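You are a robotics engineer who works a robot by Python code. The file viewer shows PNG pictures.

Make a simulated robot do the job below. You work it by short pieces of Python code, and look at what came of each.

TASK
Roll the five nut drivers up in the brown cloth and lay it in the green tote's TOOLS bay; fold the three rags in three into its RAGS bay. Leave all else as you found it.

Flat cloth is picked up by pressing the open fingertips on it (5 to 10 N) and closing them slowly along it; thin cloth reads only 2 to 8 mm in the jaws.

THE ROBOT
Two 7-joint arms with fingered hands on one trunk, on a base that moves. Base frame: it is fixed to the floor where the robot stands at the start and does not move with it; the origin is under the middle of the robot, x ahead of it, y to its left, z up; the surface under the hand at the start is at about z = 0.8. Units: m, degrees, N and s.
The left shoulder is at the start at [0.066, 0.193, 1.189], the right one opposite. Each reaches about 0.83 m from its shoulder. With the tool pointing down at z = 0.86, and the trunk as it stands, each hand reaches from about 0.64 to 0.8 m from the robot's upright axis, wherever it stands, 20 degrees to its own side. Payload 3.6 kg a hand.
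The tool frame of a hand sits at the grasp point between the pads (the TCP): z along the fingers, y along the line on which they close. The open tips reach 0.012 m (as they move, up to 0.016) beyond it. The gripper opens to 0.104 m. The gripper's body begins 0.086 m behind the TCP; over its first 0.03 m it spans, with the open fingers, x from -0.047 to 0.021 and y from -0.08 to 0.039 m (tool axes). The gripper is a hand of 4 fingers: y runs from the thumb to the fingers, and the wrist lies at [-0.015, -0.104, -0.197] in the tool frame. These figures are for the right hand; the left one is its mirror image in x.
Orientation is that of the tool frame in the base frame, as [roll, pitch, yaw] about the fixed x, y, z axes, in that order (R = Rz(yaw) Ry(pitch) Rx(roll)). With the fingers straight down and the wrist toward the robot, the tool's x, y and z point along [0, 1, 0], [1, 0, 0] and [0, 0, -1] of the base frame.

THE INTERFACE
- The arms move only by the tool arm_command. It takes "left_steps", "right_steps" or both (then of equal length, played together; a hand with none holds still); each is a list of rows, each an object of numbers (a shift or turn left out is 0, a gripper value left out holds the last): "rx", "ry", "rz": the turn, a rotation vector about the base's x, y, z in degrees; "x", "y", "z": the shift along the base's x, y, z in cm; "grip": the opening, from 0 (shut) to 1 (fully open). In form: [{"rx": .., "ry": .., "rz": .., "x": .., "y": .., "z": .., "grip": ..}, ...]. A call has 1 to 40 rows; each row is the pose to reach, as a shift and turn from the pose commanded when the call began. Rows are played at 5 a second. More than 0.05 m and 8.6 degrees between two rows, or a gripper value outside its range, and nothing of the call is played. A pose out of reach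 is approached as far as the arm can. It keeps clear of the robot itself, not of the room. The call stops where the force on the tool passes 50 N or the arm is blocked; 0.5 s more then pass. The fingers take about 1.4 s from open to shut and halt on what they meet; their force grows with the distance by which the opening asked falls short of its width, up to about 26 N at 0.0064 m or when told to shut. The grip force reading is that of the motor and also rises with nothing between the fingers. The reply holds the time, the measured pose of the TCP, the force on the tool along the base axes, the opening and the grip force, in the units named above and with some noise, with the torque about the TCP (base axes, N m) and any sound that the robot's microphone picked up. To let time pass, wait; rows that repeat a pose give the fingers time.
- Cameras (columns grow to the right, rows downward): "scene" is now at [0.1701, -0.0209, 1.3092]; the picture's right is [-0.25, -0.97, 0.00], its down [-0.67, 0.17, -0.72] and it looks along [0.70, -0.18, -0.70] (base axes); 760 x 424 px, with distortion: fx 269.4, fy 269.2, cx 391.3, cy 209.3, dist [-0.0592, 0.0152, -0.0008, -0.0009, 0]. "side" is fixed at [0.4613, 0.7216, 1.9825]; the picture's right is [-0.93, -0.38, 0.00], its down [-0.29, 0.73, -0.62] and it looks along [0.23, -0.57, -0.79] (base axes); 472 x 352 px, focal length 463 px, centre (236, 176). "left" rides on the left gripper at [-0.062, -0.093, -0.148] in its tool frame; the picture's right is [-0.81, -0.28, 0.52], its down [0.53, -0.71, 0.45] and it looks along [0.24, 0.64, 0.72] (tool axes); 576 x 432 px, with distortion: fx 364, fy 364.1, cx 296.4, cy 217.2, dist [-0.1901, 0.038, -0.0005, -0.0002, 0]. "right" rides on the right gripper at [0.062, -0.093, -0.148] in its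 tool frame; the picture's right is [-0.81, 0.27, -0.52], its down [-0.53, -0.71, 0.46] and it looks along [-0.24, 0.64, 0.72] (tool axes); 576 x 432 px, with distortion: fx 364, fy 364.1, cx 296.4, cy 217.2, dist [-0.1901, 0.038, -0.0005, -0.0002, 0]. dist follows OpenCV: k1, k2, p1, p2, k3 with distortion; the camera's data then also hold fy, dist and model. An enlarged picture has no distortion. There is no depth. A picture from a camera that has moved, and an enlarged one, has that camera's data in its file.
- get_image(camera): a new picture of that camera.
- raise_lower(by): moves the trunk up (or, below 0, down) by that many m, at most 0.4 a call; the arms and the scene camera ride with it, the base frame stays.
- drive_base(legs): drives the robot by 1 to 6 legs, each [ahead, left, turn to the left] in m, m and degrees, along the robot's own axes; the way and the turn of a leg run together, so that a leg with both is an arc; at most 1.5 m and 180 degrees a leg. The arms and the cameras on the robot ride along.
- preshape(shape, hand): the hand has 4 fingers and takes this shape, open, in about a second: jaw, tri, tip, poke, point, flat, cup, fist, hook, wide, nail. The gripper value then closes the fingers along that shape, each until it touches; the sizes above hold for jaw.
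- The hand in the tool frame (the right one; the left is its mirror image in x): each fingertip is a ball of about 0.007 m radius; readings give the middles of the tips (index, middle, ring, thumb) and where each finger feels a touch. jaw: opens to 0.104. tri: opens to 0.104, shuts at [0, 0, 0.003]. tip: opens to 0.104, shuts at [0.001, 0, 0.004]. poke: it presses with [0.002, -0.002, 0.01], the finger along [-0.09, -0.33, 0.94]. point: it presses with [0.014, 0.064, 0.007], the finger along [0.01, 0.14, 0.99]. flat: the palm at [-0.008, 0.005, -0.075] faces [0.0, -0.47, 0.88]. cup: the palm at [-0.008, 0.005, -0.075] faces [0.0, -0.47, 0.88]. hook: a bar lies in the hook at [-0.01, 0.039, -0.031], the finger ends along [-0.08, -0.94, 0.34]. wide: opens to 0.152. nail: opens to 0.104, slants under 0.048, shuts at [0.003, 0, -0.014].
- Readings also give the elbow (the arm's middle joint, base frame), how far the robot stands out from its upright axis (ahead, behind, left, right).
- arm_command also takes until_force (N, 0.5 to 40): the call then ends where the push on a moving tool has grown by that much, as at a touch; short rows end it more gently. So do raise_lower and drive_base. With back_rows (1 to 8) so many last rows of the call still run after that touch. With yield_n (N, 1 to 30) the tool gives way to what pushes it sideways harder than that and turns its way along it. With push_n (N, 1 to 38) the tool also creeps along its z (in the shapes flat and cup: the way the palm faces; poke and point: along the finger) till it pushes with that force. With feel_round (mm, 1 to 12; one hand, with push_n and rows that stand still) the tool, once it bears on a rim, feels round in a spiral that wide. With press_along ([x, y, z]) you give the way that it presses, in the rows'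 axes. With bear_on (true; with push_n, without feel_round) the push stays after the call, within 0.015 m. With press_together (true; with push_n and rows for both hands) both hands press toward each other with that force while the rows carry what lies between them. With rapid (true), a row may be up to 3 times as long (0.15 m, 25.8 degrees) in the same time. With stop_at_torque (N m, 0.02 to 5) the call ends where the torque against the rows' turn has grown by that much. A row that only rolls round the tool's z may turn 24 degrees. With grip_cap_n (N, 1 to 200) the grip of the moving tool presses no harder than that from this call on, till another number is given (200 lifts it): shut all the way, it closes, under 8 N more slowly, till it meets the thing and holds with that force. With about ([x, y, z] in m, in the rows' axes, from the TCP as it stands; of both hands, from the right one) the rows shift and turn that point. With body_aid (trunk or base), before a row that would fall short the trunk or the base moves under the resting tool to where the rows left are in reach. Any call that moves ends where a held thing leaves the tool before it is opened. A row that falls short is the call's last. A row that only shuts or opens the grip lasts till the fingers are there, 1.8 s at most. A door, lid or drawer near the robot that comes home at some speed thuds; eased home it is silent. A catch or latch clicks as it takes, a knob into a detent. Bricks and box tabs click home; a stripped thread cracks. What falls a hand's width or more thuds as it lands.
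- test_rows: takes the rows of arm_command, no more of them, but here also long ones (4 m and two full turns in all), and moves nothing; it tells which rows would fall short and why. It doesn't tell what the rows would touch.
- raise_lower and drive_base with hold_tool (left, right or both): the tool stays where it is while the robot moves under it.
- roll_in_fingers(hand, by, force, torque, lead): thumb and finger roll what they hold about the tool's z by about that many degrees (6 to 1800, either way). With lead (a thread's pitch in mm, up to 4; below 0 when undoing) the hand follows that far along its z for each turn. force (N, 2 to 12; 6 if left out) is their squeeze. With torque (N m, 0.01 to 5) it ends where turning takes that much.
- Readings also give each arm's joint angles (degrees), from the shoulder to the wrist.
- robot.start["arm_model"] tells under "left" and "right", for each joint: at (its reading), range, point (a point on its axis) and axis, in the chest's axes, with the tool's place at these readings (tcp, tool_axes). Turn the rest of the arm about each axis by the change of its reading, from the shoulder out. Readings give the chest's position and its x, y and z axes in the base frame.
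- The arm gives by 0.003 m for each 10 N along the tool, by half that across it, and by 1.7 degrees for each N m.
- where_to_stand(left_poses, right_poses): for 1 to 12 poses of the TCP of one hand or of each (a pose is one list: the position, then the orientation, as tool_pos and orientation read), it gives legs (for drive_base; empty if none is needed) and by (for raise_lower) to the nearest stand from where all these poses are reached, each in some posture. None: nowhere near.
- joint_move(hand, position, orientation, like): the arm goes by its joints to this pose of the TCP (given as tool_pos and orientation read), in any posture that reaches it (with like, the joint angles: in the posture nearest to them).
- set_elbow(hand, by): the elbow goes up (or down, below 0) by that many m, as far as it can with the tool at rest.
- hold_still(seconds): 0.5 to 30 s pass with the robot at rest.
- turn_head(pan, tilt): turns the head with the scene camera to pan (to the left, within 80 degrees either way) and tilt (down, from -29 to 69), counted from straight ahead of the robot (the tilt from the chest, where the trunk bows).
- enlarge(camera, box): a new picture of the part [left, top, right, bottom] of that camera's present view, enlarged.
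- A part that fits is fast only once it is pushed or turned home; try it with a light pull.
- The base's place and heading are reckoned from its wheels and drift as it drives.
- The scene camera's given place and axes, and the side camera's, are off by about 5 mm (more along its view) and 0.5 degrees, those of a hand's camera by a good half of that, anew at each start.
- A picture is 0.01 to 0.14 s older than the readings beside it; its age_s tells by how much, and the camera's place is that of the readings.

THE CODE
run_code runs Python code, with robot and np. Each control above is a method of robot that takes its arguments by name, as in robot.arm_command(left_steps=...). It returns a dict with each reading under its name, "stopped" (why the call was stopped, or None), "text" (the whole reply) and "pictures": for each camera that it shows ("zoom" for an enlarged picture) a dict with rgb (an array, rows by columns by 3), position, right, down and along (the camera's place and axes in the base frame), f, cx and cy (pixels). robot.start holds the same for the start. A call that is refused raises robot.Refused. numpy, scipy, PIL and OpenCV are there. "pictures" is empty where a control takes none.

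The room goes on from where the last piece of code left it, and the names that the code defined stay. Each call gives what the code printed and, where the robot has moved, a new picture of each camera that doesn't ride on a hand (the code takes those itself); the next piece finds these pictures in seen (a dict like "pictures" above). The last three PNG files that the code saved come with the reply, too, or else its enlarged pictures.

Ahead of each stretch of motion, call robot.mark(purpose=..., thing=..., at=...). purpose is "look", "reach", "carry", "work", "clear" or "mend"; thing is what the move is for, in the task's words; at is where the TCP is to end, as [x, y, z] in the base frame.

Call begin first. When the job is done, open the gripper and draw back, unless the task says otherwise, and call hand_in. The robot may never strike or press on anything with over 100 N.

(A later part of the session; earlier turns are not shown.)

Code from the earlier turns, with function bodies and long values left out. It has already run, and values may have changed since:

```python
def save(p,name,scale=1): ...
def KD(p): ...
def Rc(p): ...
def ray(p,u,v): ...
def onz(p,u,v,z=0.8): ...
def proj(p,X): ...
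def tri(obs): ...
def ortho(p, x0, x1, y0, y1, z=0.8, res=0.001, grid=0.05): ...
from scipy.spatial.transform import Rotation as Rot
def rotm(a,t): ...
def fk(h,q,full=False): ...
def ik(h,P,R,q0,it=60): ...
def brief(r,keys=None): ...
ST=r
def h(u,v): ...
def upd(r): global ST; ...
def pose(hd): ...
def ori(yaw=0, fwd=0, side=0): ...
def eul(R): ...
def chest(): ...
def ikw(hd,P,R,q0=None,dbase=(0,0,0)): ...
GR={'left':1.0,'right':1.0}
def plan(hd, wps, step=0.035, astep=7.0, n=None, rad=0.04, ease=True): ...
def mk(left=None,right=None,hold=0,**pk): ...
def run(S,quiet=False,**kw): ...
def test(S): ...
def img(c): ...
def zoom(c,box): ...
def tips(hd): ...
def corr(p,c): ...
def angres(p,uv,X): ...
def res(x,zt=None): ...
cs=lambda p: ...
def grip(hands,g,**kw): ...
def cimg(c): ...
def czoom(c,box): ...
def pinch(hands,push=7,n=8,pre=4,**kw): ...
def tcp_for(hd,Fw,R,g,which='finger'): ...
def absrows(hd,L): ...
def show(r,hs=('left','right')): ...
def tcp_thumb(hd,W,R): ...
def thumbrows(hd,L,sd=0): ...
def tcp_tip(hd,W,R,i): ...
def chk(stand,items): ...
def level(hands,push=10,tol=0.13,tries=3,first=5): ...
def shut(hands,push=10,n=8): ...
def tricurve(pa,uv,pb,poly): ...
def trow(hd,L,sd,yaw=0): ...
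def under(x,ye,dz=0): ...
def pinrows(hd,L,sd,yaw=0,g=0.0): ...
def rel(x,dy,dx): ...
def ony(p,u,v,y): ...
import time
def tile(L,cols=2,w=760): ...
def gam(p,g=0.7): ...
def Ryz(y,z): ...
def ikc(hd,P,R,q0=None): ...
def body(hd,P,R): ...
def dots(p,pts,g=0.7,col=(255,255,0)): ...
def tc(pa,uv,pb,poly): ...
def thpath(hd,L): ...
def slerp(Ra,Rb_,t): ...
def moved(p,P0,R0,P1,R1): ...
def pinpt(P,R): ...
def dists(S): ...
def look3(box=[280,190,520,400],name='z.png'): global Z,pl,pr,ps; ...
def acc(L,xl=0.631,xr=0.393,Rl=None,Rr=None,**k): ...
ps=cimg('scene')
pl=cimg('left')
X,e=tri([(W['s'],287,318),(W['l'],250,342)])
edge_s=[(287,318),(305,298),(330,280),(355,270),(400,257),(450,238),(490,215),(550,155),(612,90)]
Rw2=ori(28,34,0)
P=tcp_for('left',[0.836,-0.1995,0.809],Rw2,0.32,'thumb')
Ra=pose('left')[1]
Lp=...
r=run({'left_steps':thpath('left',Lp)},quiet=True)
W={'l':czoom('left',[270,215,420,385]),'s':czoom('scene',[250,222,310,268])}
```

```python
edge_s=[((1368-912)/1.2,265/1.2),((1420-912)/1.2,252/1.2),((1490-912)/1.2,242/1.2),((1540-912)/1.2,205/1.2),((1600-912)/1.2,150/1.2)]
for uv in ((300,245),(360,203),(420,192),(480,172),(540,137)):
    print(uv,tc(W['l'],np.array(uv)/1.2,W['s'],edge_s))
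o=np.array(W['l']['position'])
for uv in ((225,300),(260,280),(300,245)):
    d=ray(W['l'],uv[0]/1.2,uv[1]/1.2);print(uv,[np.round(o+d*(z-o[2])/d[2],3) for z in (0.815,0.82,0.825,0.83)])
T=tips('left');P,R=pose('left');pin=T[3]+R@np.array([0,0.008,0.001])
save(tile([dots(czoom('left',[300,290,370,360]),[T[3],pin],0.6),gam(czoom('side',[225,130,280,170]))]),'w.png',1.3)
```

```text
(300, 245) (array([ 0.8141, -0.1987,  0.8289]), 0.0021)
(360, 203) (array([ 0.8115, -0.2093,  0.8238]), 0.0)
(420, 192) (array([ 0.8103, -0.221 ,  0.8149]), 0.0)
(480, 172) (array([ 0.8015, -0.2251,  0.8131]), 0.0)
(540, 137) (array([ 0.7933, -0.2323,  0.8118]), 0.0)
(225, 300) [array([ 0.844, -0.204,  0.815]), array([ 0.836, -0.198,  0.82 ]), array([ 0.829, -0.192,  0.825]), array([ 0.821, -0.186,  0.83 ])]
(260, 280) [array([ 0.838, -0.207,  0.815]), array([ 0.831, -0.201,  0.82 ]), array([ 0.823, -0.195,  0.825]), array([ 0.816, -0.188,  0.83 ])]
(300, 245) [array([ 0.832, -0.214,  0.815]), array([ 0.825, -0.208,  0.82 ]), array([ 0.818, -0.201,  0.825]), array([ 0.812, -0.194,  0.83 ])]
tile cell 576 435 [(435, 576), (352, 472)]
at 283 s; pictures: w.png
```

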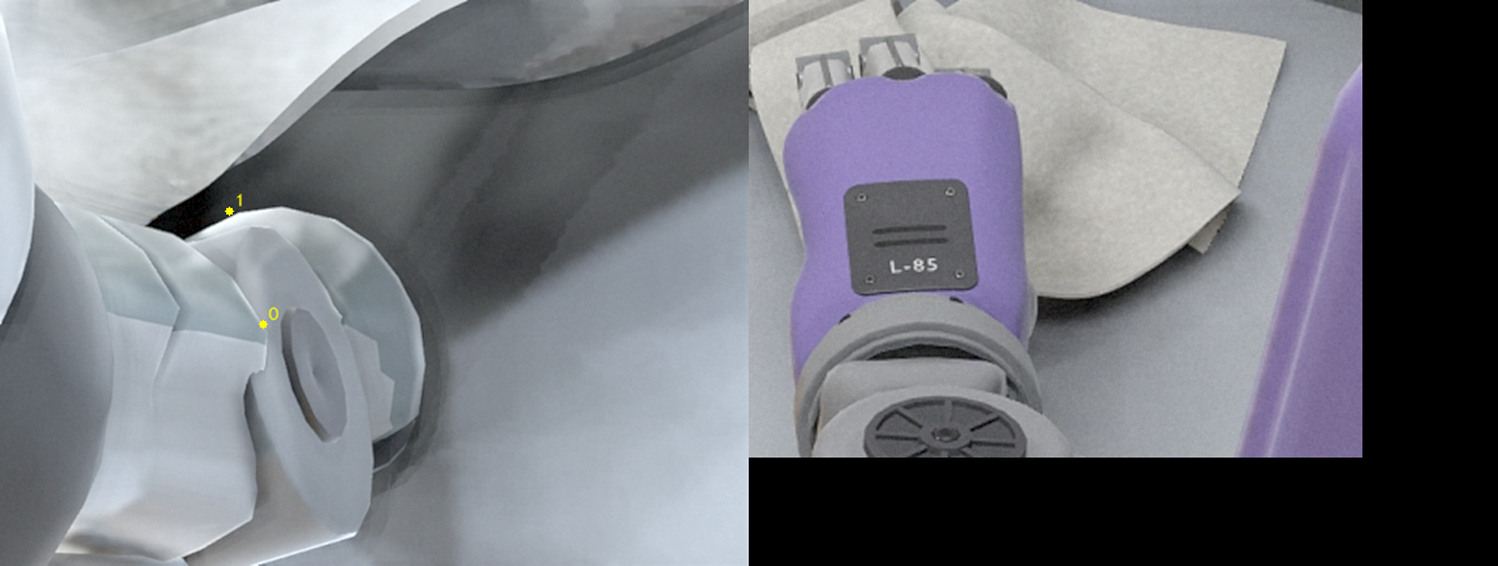

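```python
Lp=[([0.837,-0.203,0.812],Rw2,0.26),([0.838,-0.205,0.815],Rw2,0.17),([0.838,-0.205,0.817],Rw2,0.08),([0.838,-0.205,0.818],Rw2,0.02),([0.838,-0.205,0.818],Rw2,0.0),([0.838,-0.205,0.818],Rw2,0.0),([0.838,-0.205,0.818],Rw2,0.0)]
r=run({'left_steps':thpath('left',Lp)},quiet=True,grip_cap_n=200);show(r,['left'])
robot.mark(purpose='work',thing='white rag, lift by its corner so that it hangs out',at=[0.54,-0.10,1.28])
S=mk(left=[([0.842,-0.21,0.86],Rw2,0.0),([0.835,-0.21,0.93],ori(22,34,0),0.0)],step=0.02,rad=0.02)
r=run(S,quiet=True);show(r,['left'])
W={'l':czoom('left',[220,200,520,432]),'s':czoom('scene',[210,170,330,270]),'side':czoom('side',[195,90,295,180])}
save(tile([gam(W[k],1.0) for k in ('l','s','side')]),'w.png',1.2)
```

```text
left F [-2.0, -1.1, -0.1] T [0.07, -0.18, 0.32] touch None w 0.0038 gf 25.7 ori [145.9, 0.2, 28.3] pos [0.8406, -0.2085, 0.8231]
left F [-1.5, -1.2, -0.6] T [-0.01, -0.15, 0.24] touch None w 0.0 gf 25.9 ori [146.0, -0.3, 22.0] pos [0.8349, -0.2102, 0.9301]
tile cell 760 435 [(435, 576), (422, 760), (352, 472)]
at 288 s; pictures: scene, side, w.png
```

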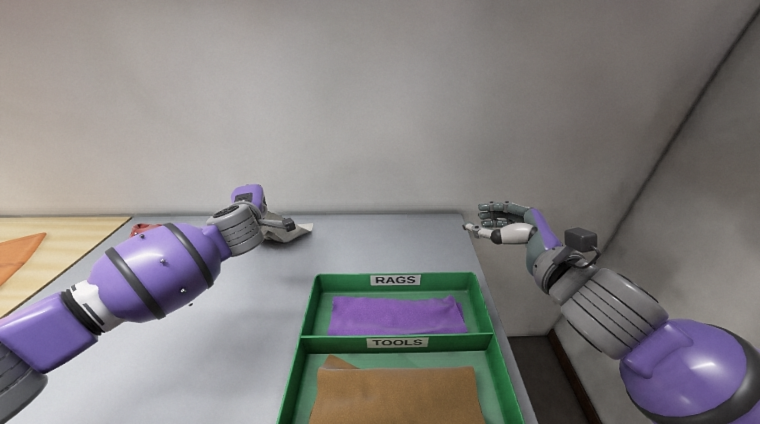

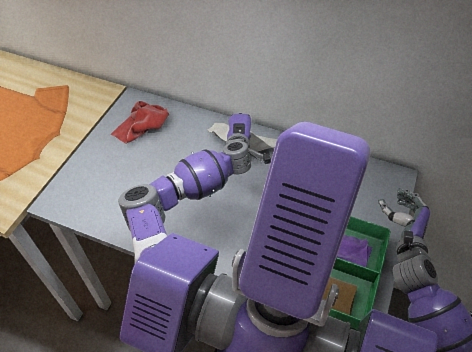

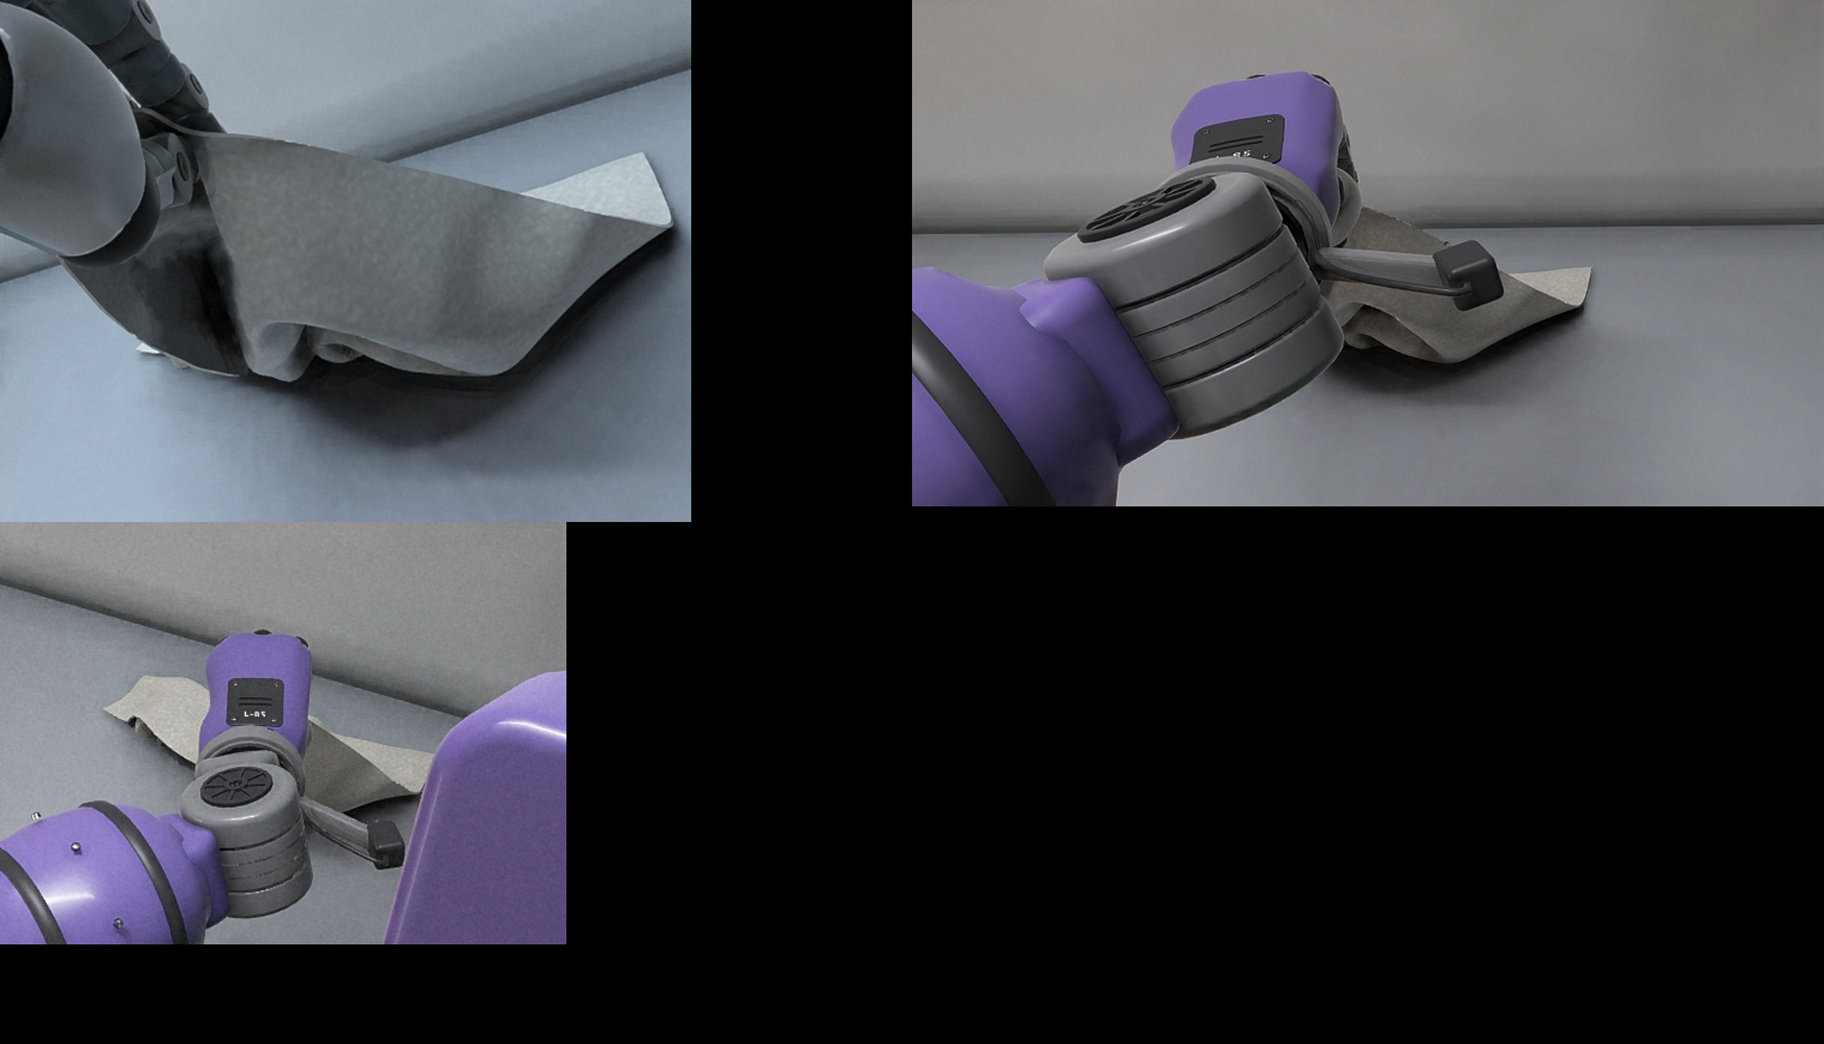

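```python
def ease_rows(S,k=3):
    # resample rows with a smooth speed profile
    o={}
    for key,rows in S.items():
        keys=list(rows[0].keys());hd=key[:-6]
        A=np.array([[GR[hd] if c=='grip' else 0 for c in keys]]+[[w[c] for c in keys] for w in rows]);n=len(rows);m=min(40,n+k)
        v=np.minimum(1,np.minimum(np.arange(1,m+1),np.arange(m,0,-1))/(k+1.));t=np.cumsum(v)/v.sum()*n
        o[key]=[{c:float(np.interp(x,np.arange(n+1),A[:,j])) for j,c in enumerate(keys)} for x in t]
    return o
S=ease_rows(mk(left=[([0.83,-0.21,1.13],ori(12,35,0),0.0),([0.77,-0.18,1.25],ori(5,35,0),0.0),([0.56,-0.10,1.28],ori(0,35,0),0.0)],step=0.028,rad=0.05),5)
print(len(S['left_steps']));test(S)
r=run(S)
time.sleep(1.5)
ps=cimg('scene');save(ps,'s.png',2)
pl=cimg('left');pr=cimg('right');save(tile([pl,pr]),'lr.png',1.5)
```

```text
27
every row is in reach
left fingertips at the last pose, as now bent (base frame): [[0.555, -0.109, 1.281], [0.573, -0.109, 1.281], [0.588, -0.102, 1.281], [0.564, -0.103, 1.284]]
time_s=293.2; stopped=None; left_tool_pos=[0.5601, -0.1004, 1.2798]; left_orientation=[145.1, 0.0, -0.1]; left_wrist_force=[-1.5, -0.7, -0.2]; left_gripper_width=0.0; left_grip_force=26.1; left_joint angles=[122.5, 25.8, -59.9, 106.5, 34.1, -95.5, 60.9]; left_elbow=[0.82, 0.143, 1.234]; robot x, y, heading=[0.511, 0.4978, -89.5]; chest position=[0.5127, 0.4475, 1.1973]
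  >> ["left joints allow a turn about the tool's z of: [150.0, -130.0]"]
tile cell 576 432 [(432, 576), (432, 576)]
at 296 s; pictures: scene, side, s.png, lr.png
```

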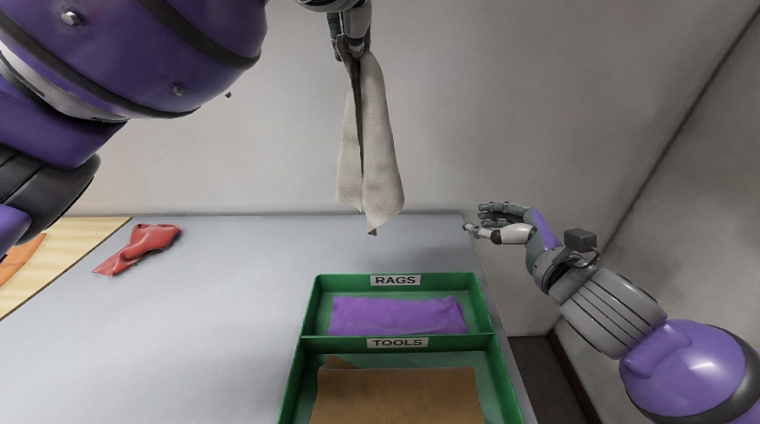

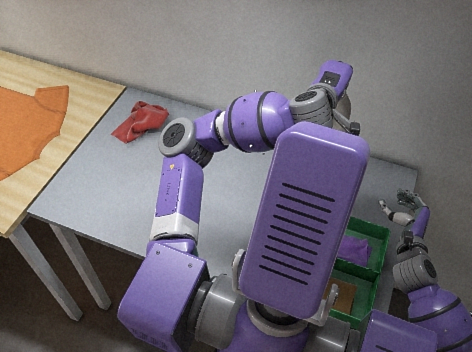

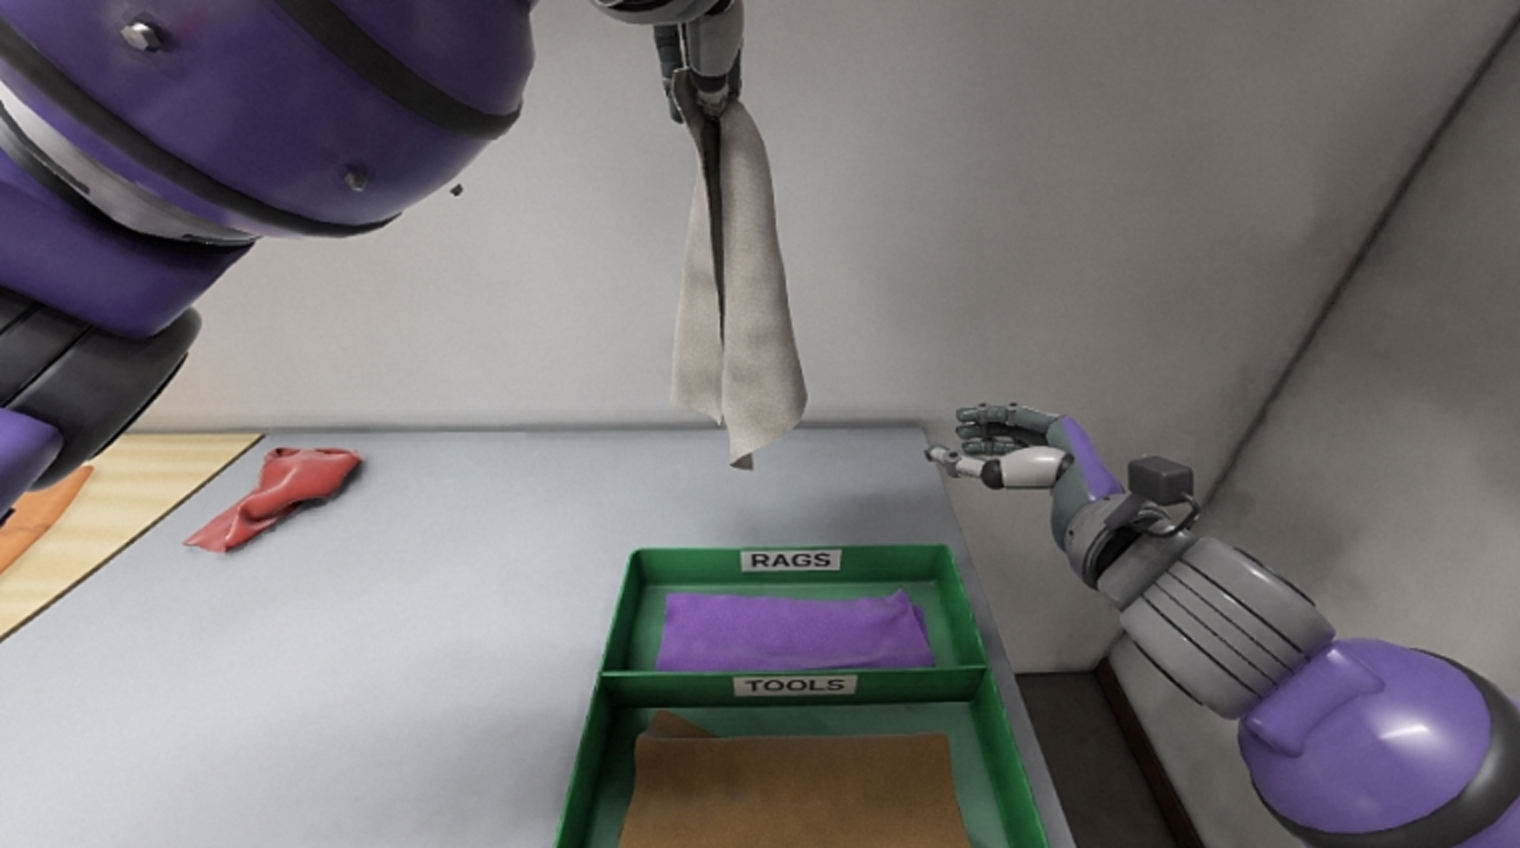

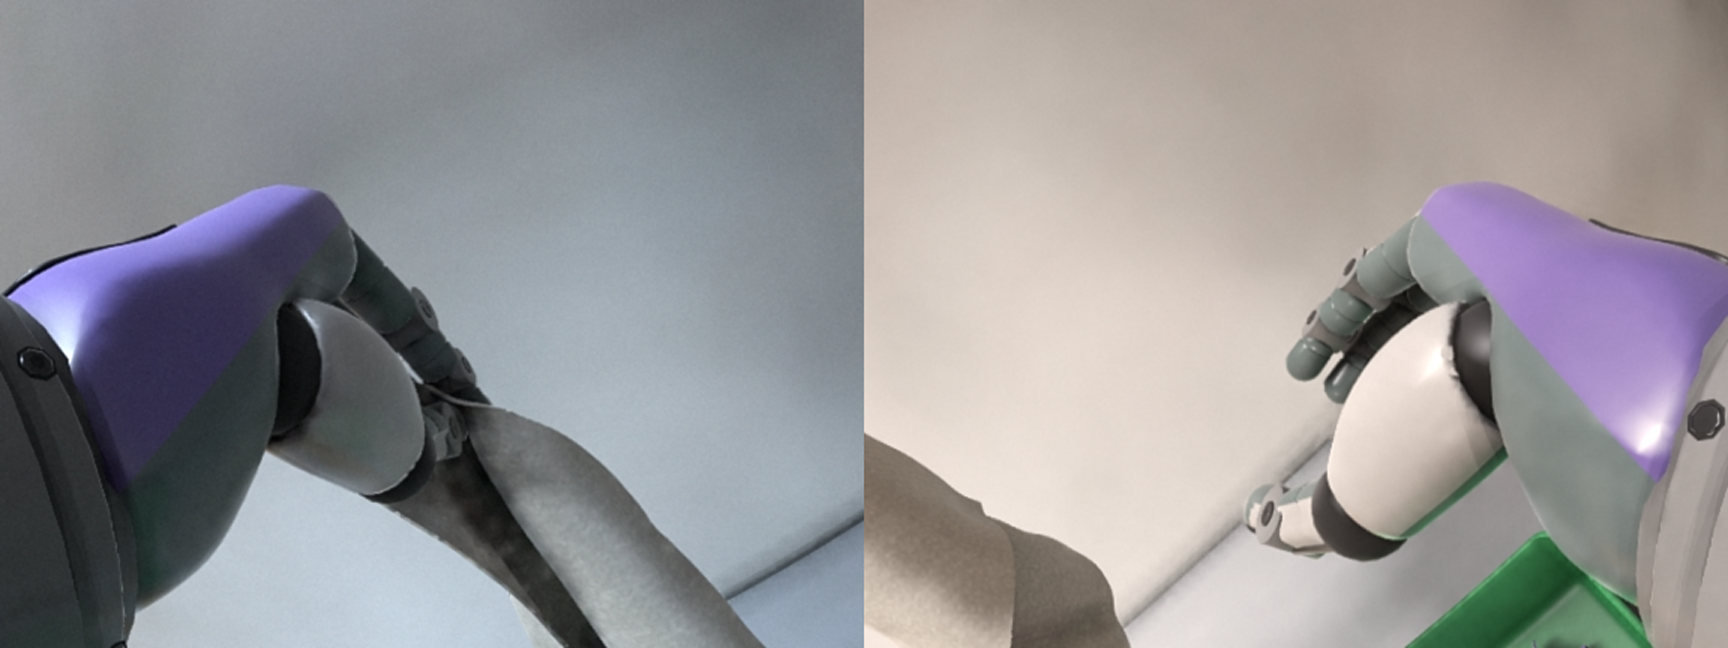

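```python
H={'s':czoom('scene',[300,140,440,250]),'s2':czoom('scene',[300,20,420,130]),'r':czoom('right',[0,270,220,432]),'l':czoom('left',[240,220,560,432])}
save(tile([gam(H[k],0.9) for k in ('s','s2','r','l')]),'h.png',1.2)
```

```text
tile cell 760 435 [(422, 760), (422, 760), (435, 576), (435, 576)]
at 296 s; pictures: h.png
```

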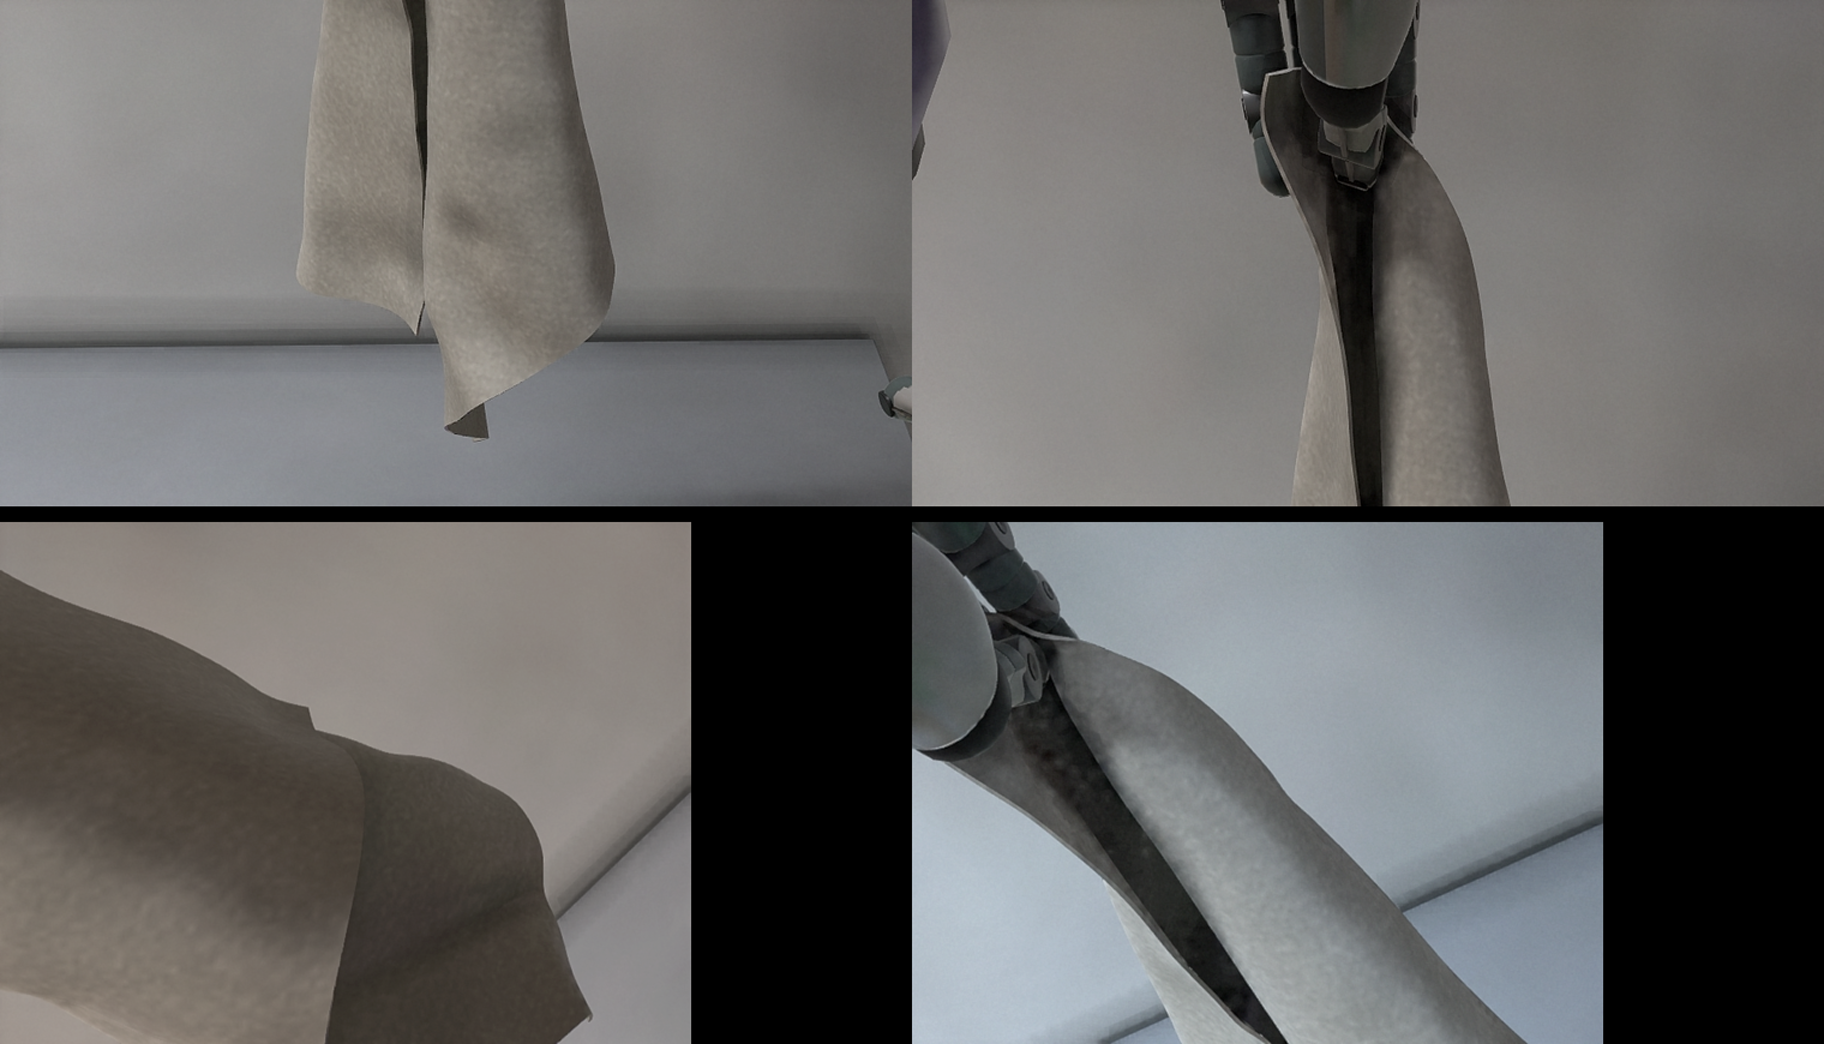

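```python
PL0,RL0=pose('left');Hs=dict(H)
PLn=np.array([0.56,-0.03,1.26]);RLn=ori(-95,25,0)
RRs=Ryz((0.0,-1,0),(0.96,0.0,-0.27));PRs=np.array([0.395,-0.05,1.03])
print(ikc('left',PLn,RLn),ikc('right',PRs,RRs),body('right',PRs,RRs))
robot.mark(purpose='reach',thing='white rag, its second corner',at=[0.49,-0.05,1.03])
S=ease_rows(mk(left=[(PLn,RLn,0.0)],right=[(PRs,RRs,0.4)],step=0.02,astep=6,rad=0.0),6)
print(len(S['left_steps']));test(S)
```

```text
(array([117.,  27., -44.,  67., 120., -91., -42.]), np.float64(0.0), array([0.828, 0.143, 1.211])) (array([ 121.,   65., -119.,  105.,   42.,   15.,  121.]), np.float64(0.0003), array([0.049, 0.271, 1.188])) {'wrist': array([0.201, 0.054, 1.069]), 'cam': array([0.269, 0.043, 1.13 ])}
22
every row is in reach
left fingertips at the last pose, as now bent (base frame): [[0.553, -0.023, 1.259], [0.55, -0.042, 1.26], [0.557, -0.057, 1.26], [0.557, -0.033, 1.264]]
right fingertips at the last pose, as now bent (base frame): [[0.401, -0.078, 1.035], [0.396, -0.078, 1.018], [0.388, -0.078, 1.003], [0.398, -0.021, 1.029]]
at 296 s; pictures: scene, side
```

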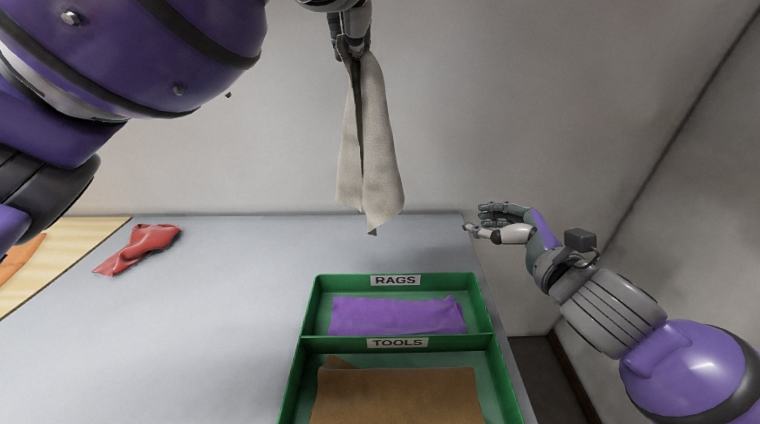

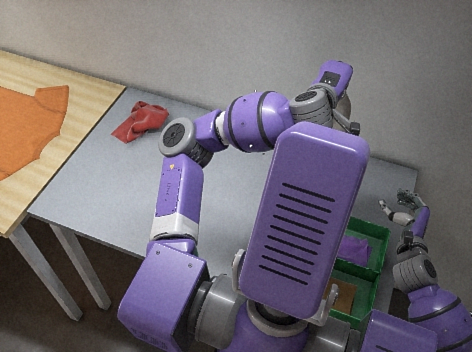

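```python
r=run(S)
time.sleep(2)
ps=cimg('scene');save(ps,'s.png',2)
pl=cimg('left');pr=cimg('right');save(tile([pl,pr]),'lr.png',1.5)
```

```text
time_s=300.6; stopped=None; left_tool_pos=[0.5592, -0.0294, 1.2604]; left_orientation=[154.9, 0.3, -94.8]; left_wrist_force=[0.9, 0.9, 0.6]; left_gripper_width=0.0; left_grip_force=26.0; left_joint angles=[115.2, 24.8, -39.1, 66.8, 116.4, -93.3, -40.2]; left_elbow=[0.821, 0.139, 1.203]; right_tool_pos=[0.3957, -0.05, 1.0301]; right_orientation=[-178.9, -74.5, -0.8]; right_wrist_force=[-0.4, 0.6, 0.4]; right_gripper_width=0.0422; right_grip_force=0.1; right_joint angles=[125.6, 63.7, -124.0, 105.3, 47.6, 17.0, 116.5]; right_elbow=[0.052, 0.266, 1.196]; robot x, y, heading=[0.511, 0.4978, -89.5]; chest position=[0.5127, 0.4473, 1.1961]
  >> ["left joints allow a turn about the tool's z of: [30.0, -190.0]", "right joints allow a turn about the tool's z of: [20.0, -130.0]"]
tile cell 576 432 [(432, 576), (432, 576)]
at 301 s; pictures: scene, side, s.png, lr.png
```

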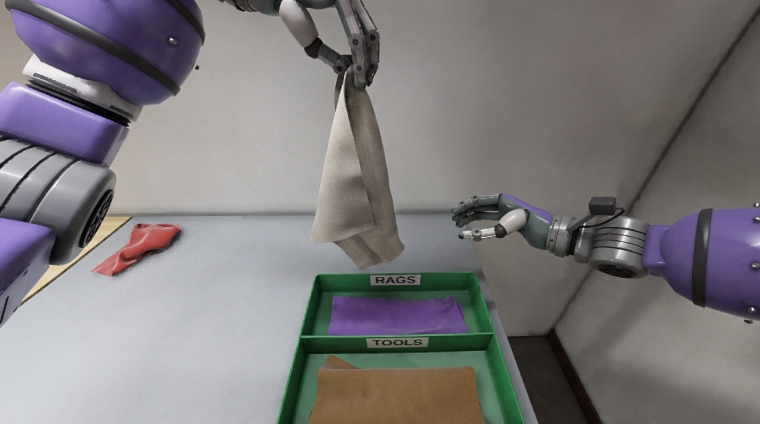

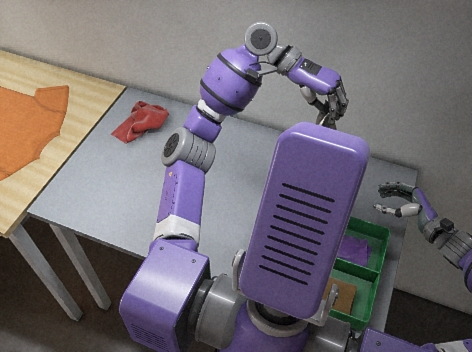

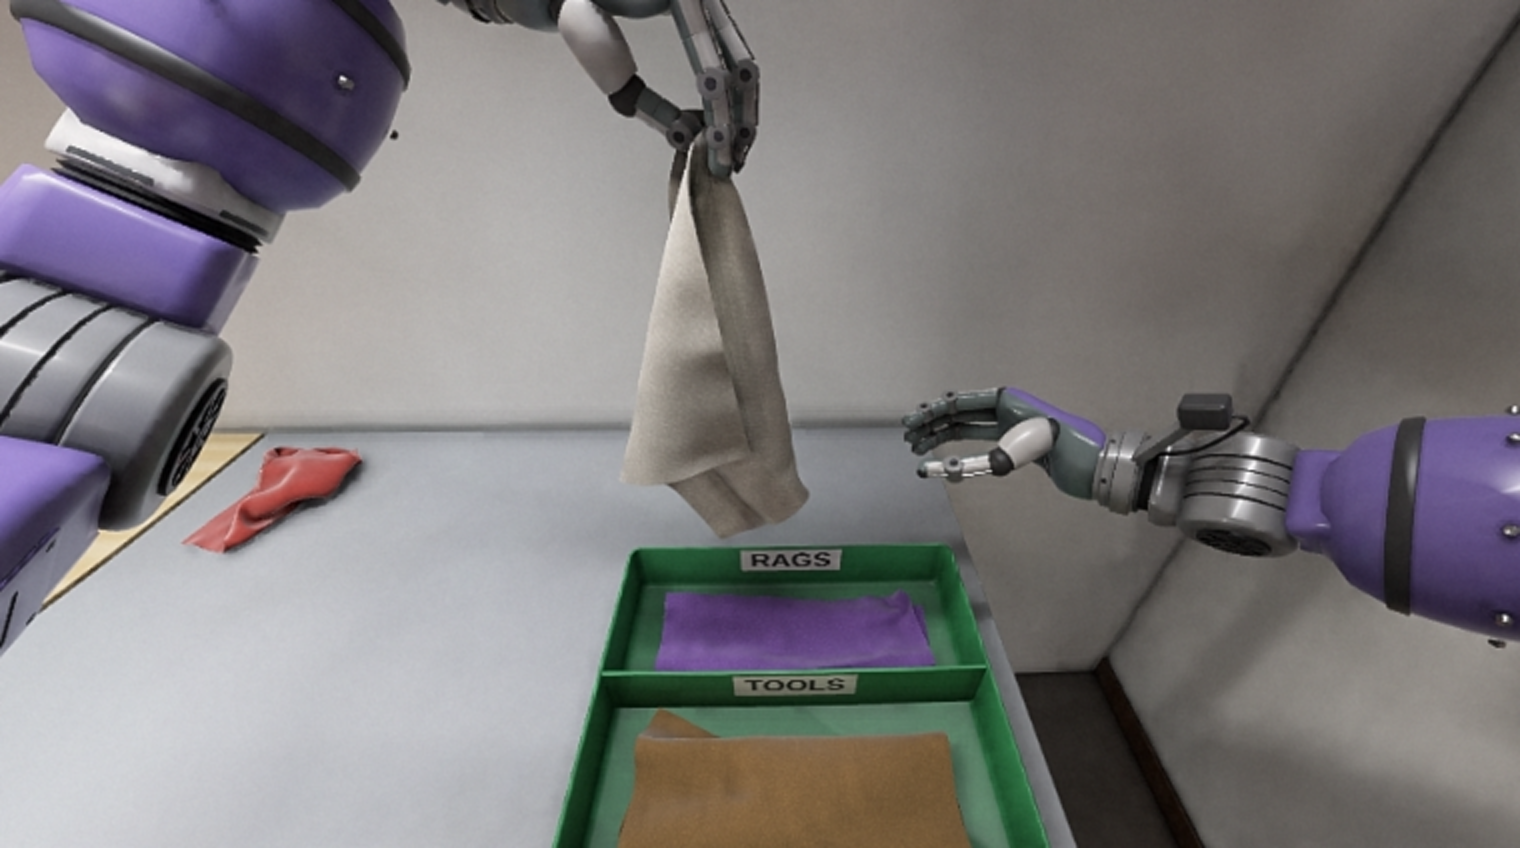

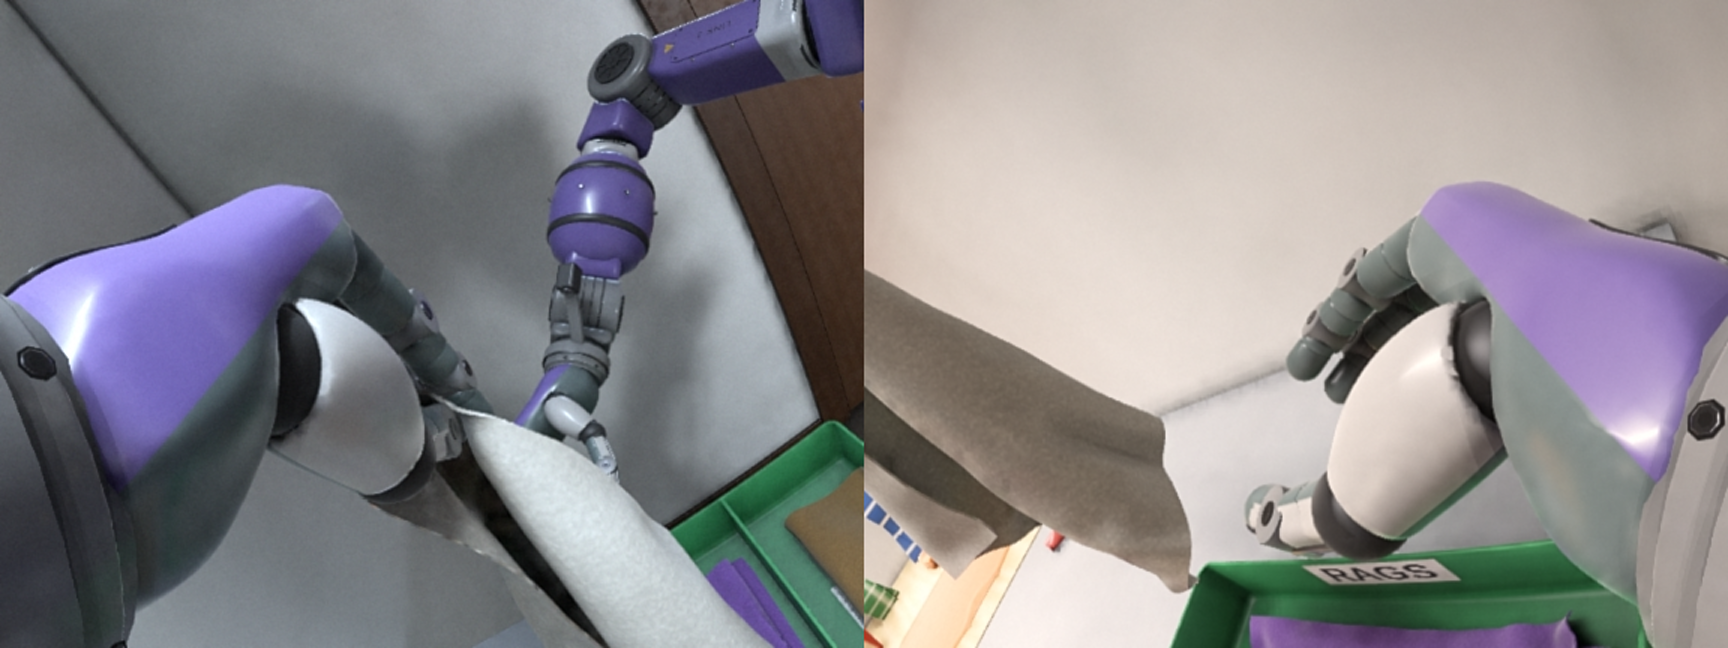

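```python
Z={'s':czoom('scene',[320,175,420,275]),'r':czoom('right',[0,250,200,410])}
save(tile([gam(Z['s'],1.1),gam(Z['r'],0.9)]),'z.png',1.3)
X,e=tri([(ps,750/2,450/2),(pr,132/1.5,536/1.5)]);print(np.round(X,4),e,np.linalg.norm(X-pinpt(*pose('left'))))
```

```text
tile cell 760 435 [(422, 760), (435, 576)]
[0.54   0.0026 1.0646] [0.0034, 0.0034] 0.195622596066524
at 301 s; pictures: z.png
```

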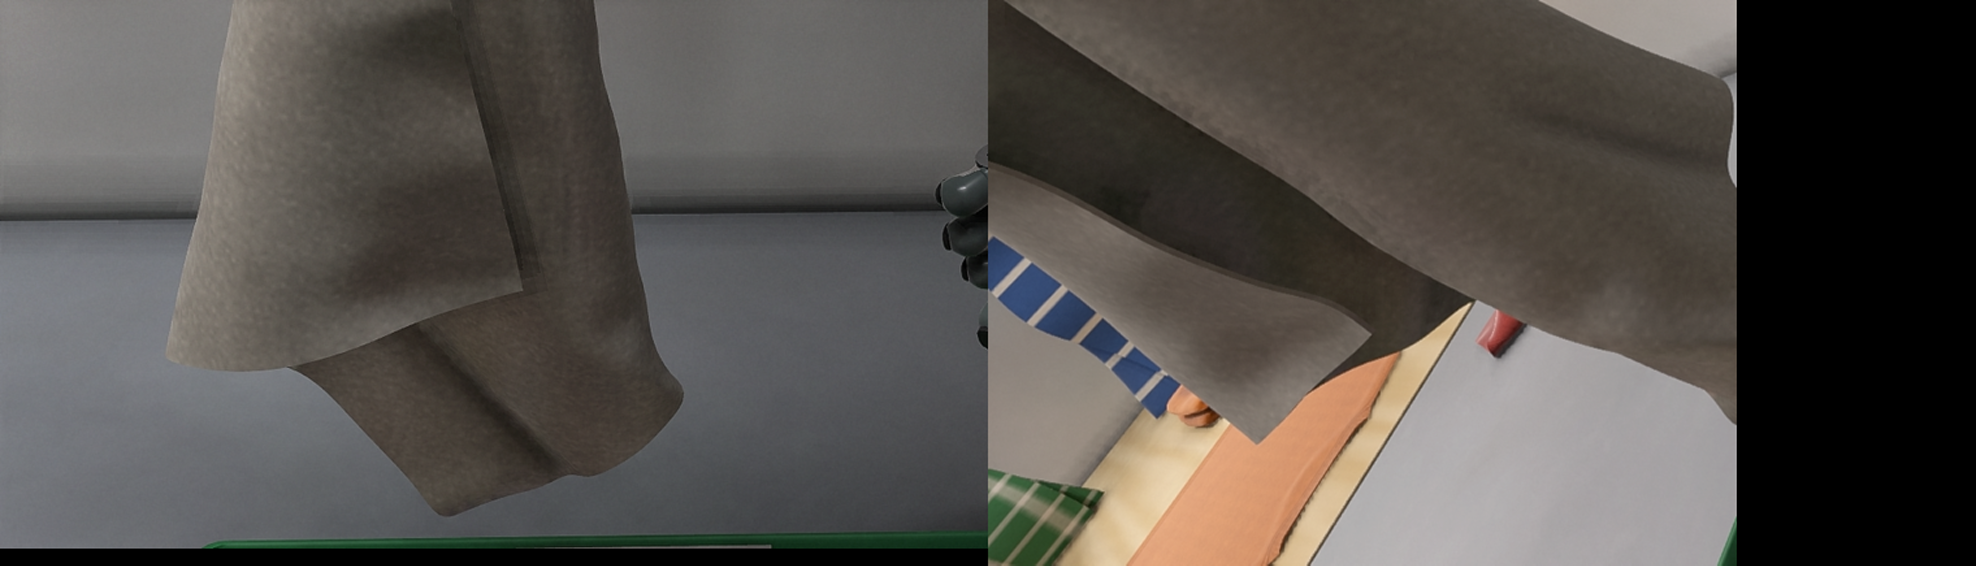

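```python
A=pinpt(*pose('left'))
X,e=tri([(Z['s'],522/1.3,291/1.3),(Z['r'],(1370-988)/1.3,335/1.3)]);print('R',np.round(X,4),e,np.linalg.norm(X-A))
es=np.array([(522,291),(512,235),(495,180),(475,110),(458,40),(452,0)])/1.3
for uv in ((1330,305),(1270,285),(1200,258),(1100,210),(1000,165)):
    print('edge',uv,tc(Z['r'],((uv[0]-988)/1.3,uv[1]/1.3),Z['s'],es))
bs=np.array([(522,291),(460,305),(410,325),(340,355),(280,370),(220,372),(170,358)])/1.3
for uv in ((1345,360),(1310,395),(1280,422),(1258,443)):
    print('bottom',uv,tc(Z['r'],((uv[0]-988)/1.3,uv[1]/1.3),Z['s'],bs))
X2,e=tri([(ps,722/2,538/2),(pr,(1183-864)/1.5,590/1.5)]);print('low',np.round(X2,4),e,np.linalg.norm(X2-A))
X2,e=tri([(ps,808/2,497/2),(pr,(1163-864)/1.5,420/1.5)]);print('lobe',np.round(X2,4),e,np.linalg.norm(X2-A))
o=np.array(Z['r']['position'])
for uv in ((1300,195),(1400,258),(1475,300)):
    d=ray(Z['r'],(uv[0]-988)/1.3,uv[1]/1.3);print('body',[np.round(o+d*(x-o[0])/d[0],3) for x in (0.50,0.52,0.54,0.56)])
```

```text
R [0.5402 0.004  1.0623] [0.0011, 0.0011] 0.19810550487744485
edge (1330, 305) (array([0.5412, 0.0029, 1.072 ]), 0.0001)
edge (1270, 285) (array([0.5423, 0.0043, 1.0844]), 0.0001)
edge (1200, 258) (array([0.545 , 0.0049, 1.0986]), 0.0)
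edge (1100, 210) (array([0.5489, 0.0045, 1.1187]), 0.0)
edge (1000, 165) (array([0.5517, 0.0046, 1.1372]), 0.0001)
bottom (1345, 360) (array([0.5683, 0.0078, 1.0561]), 0.0)
bottom (1310, 395) (array([0.582 , 0.0158, 1.055 ]), 0.0)
bottom (1280, 422) (array([0.5963, 0.0222, 1.054 ]), 0.0)
bottom (1258, 443) (array([0.6018, 0.0269, 1.0549]), 0.0009)
low [ 0.5725 -0.025   0.9391] [0.0013, 0.0013] 0.31801335257061236
lobe [ 0.4928 -0.049   1.0127] [0.0303, 0.0303] 0.2533012608966423
body [array([ 0.5  , -0.005,  1.097]), array([ 0.52 , -0.009,  1.094]), array([ 0.54 , -0.013,  1.091]), array([ 0.56 , -0.017,  1.089])]
body [array([ 0.5  , -0.004,  1.075]), array([ 0.52 , -0.007,  1.07 ]), array([ 0.54 , -0.011,  1.066]), array([ 0.56 , -0.015,  1.061])]
body [array([ 0.5  , -0.003,  1.058]), array([ 0.52 , -0.007,  1.052]), array([ 0.54 , -0.011,  1.045]), array([ 0.56 , -0.015,  1.039])]
at 301 s; pictures: none, as the robot has not moved
```

```python
def sim(hd,rows):
    P,R=pose(hd);q=ST[hd+'_joint angles'];cp,cr=chest();o=[]
    for w in rows:
        Pn=P+np.array([w.get(c,0) for c in 'xyz'])/100;Rn=Rot.from_rotvec([w.get('r'+c,0) for c in 'xyz'],degrees=True).as_matrix()@R
        q,e=ik(hd,cr.T@(Pn-cp),cr.T@Rn,q);o.append(np.r_[np.round(q),round(e,3)])
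    return np.array(o)
RR2=Ryz((-0.5,-0.866,0),(0.835,-0.48,-0.27))
g=0.36
Pp=tcp_for('right',[0.512,0.000,1.066],RR2,g,'finger')
S=ease_rows(mk(right=[(Pp+np.array([-0.05,0.005,-0.004]),slerp(pose('right')[1],RR2,0.75),g),(Pp,RR2,g)],step=0.022,astep=6,rad=0.03),2)
print(sim('right',S['right_steps']));test(S)
r=run(S)
time.sleep(1)
Z={'s':czoom('scene',[340,175,440,275]),'r':czoom('right',[130,200,350,390])}
save(tile([gam(Z['s'],1.0),gam(Z['r'],0.9)]),'z.png',1.3);print(np.round(tips('right'),3))
```

```text
[[ 124.      64.    -122.     106.      49.      15.     115.       0.   ]
 [ 122.      66.    -118.     109.      52.      12.     111.       0.   ]
 [  88.      69.     -77.     117.      59.      -5.      96.       0.   ]
 [  65.      65.     -50.     125.      39.     -19.     111.       0.   ]
 [  57.      61.     -41.     132.      28.     -30.     120.       0.   ]
 [  53.      56.     -38.     138.      19.     -41.     125.       0.   ]
 [  52.      50.     -38.     143.      12.     -53.     127.       0.   ]
 [  54.      43.     -42.     144.       6.     -63.     127.       0.001]
 [  56.      35.     -45.     144.      -0.     -71.     127.       0.   ]
 [  56.      33.     -46.     143.      -2.     -73.     126.       0.   ]
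 [  57.      32.     -47.     143.      -3.     -74.     126.       0.   ]]
every row is in reach
right fingertips at the last pose, as now bent (base frame): [[0.515, -0.004, 1.082], [0.511, -0.002, 1.066], [0.503, 0.003, 1.051], [0.541, 0.047, 1.077]]
time_s=304.6; stopped=None; right_tool_pos=[0.5242, 0.0229, 1.0779]; right_orientation=[-180.0, -74.2, -30.2]; right_wrist_force=[-0.6, 0.5, -0.2]; right_gripper_width=0.036; right_grip_force=0.1; right_joint angles=[67.0, 38.5, -57.9, 143.2, -4.0, -75.0, 138.3]; right_elbow=[0.146, 0.247, 1.0011]; robot x, y, heading=[0.511, 0.4978, -89.5]; chest position=[0.5128, 0.4475, 1.1971]
  >> ["right joints allow a turn about the tool's z of: [70.0, -70.0]"]
tile cell 760 435 [(422, 760), (435, 576)]
[[ 0.517 -0.001  1.082]
 [ 0.512  0.     1.066]
 [ 0.504  0.004  1.052]
 [ 0.542  0.044  1.077]]
at 305 s; pictures: scene, side, z.png
```

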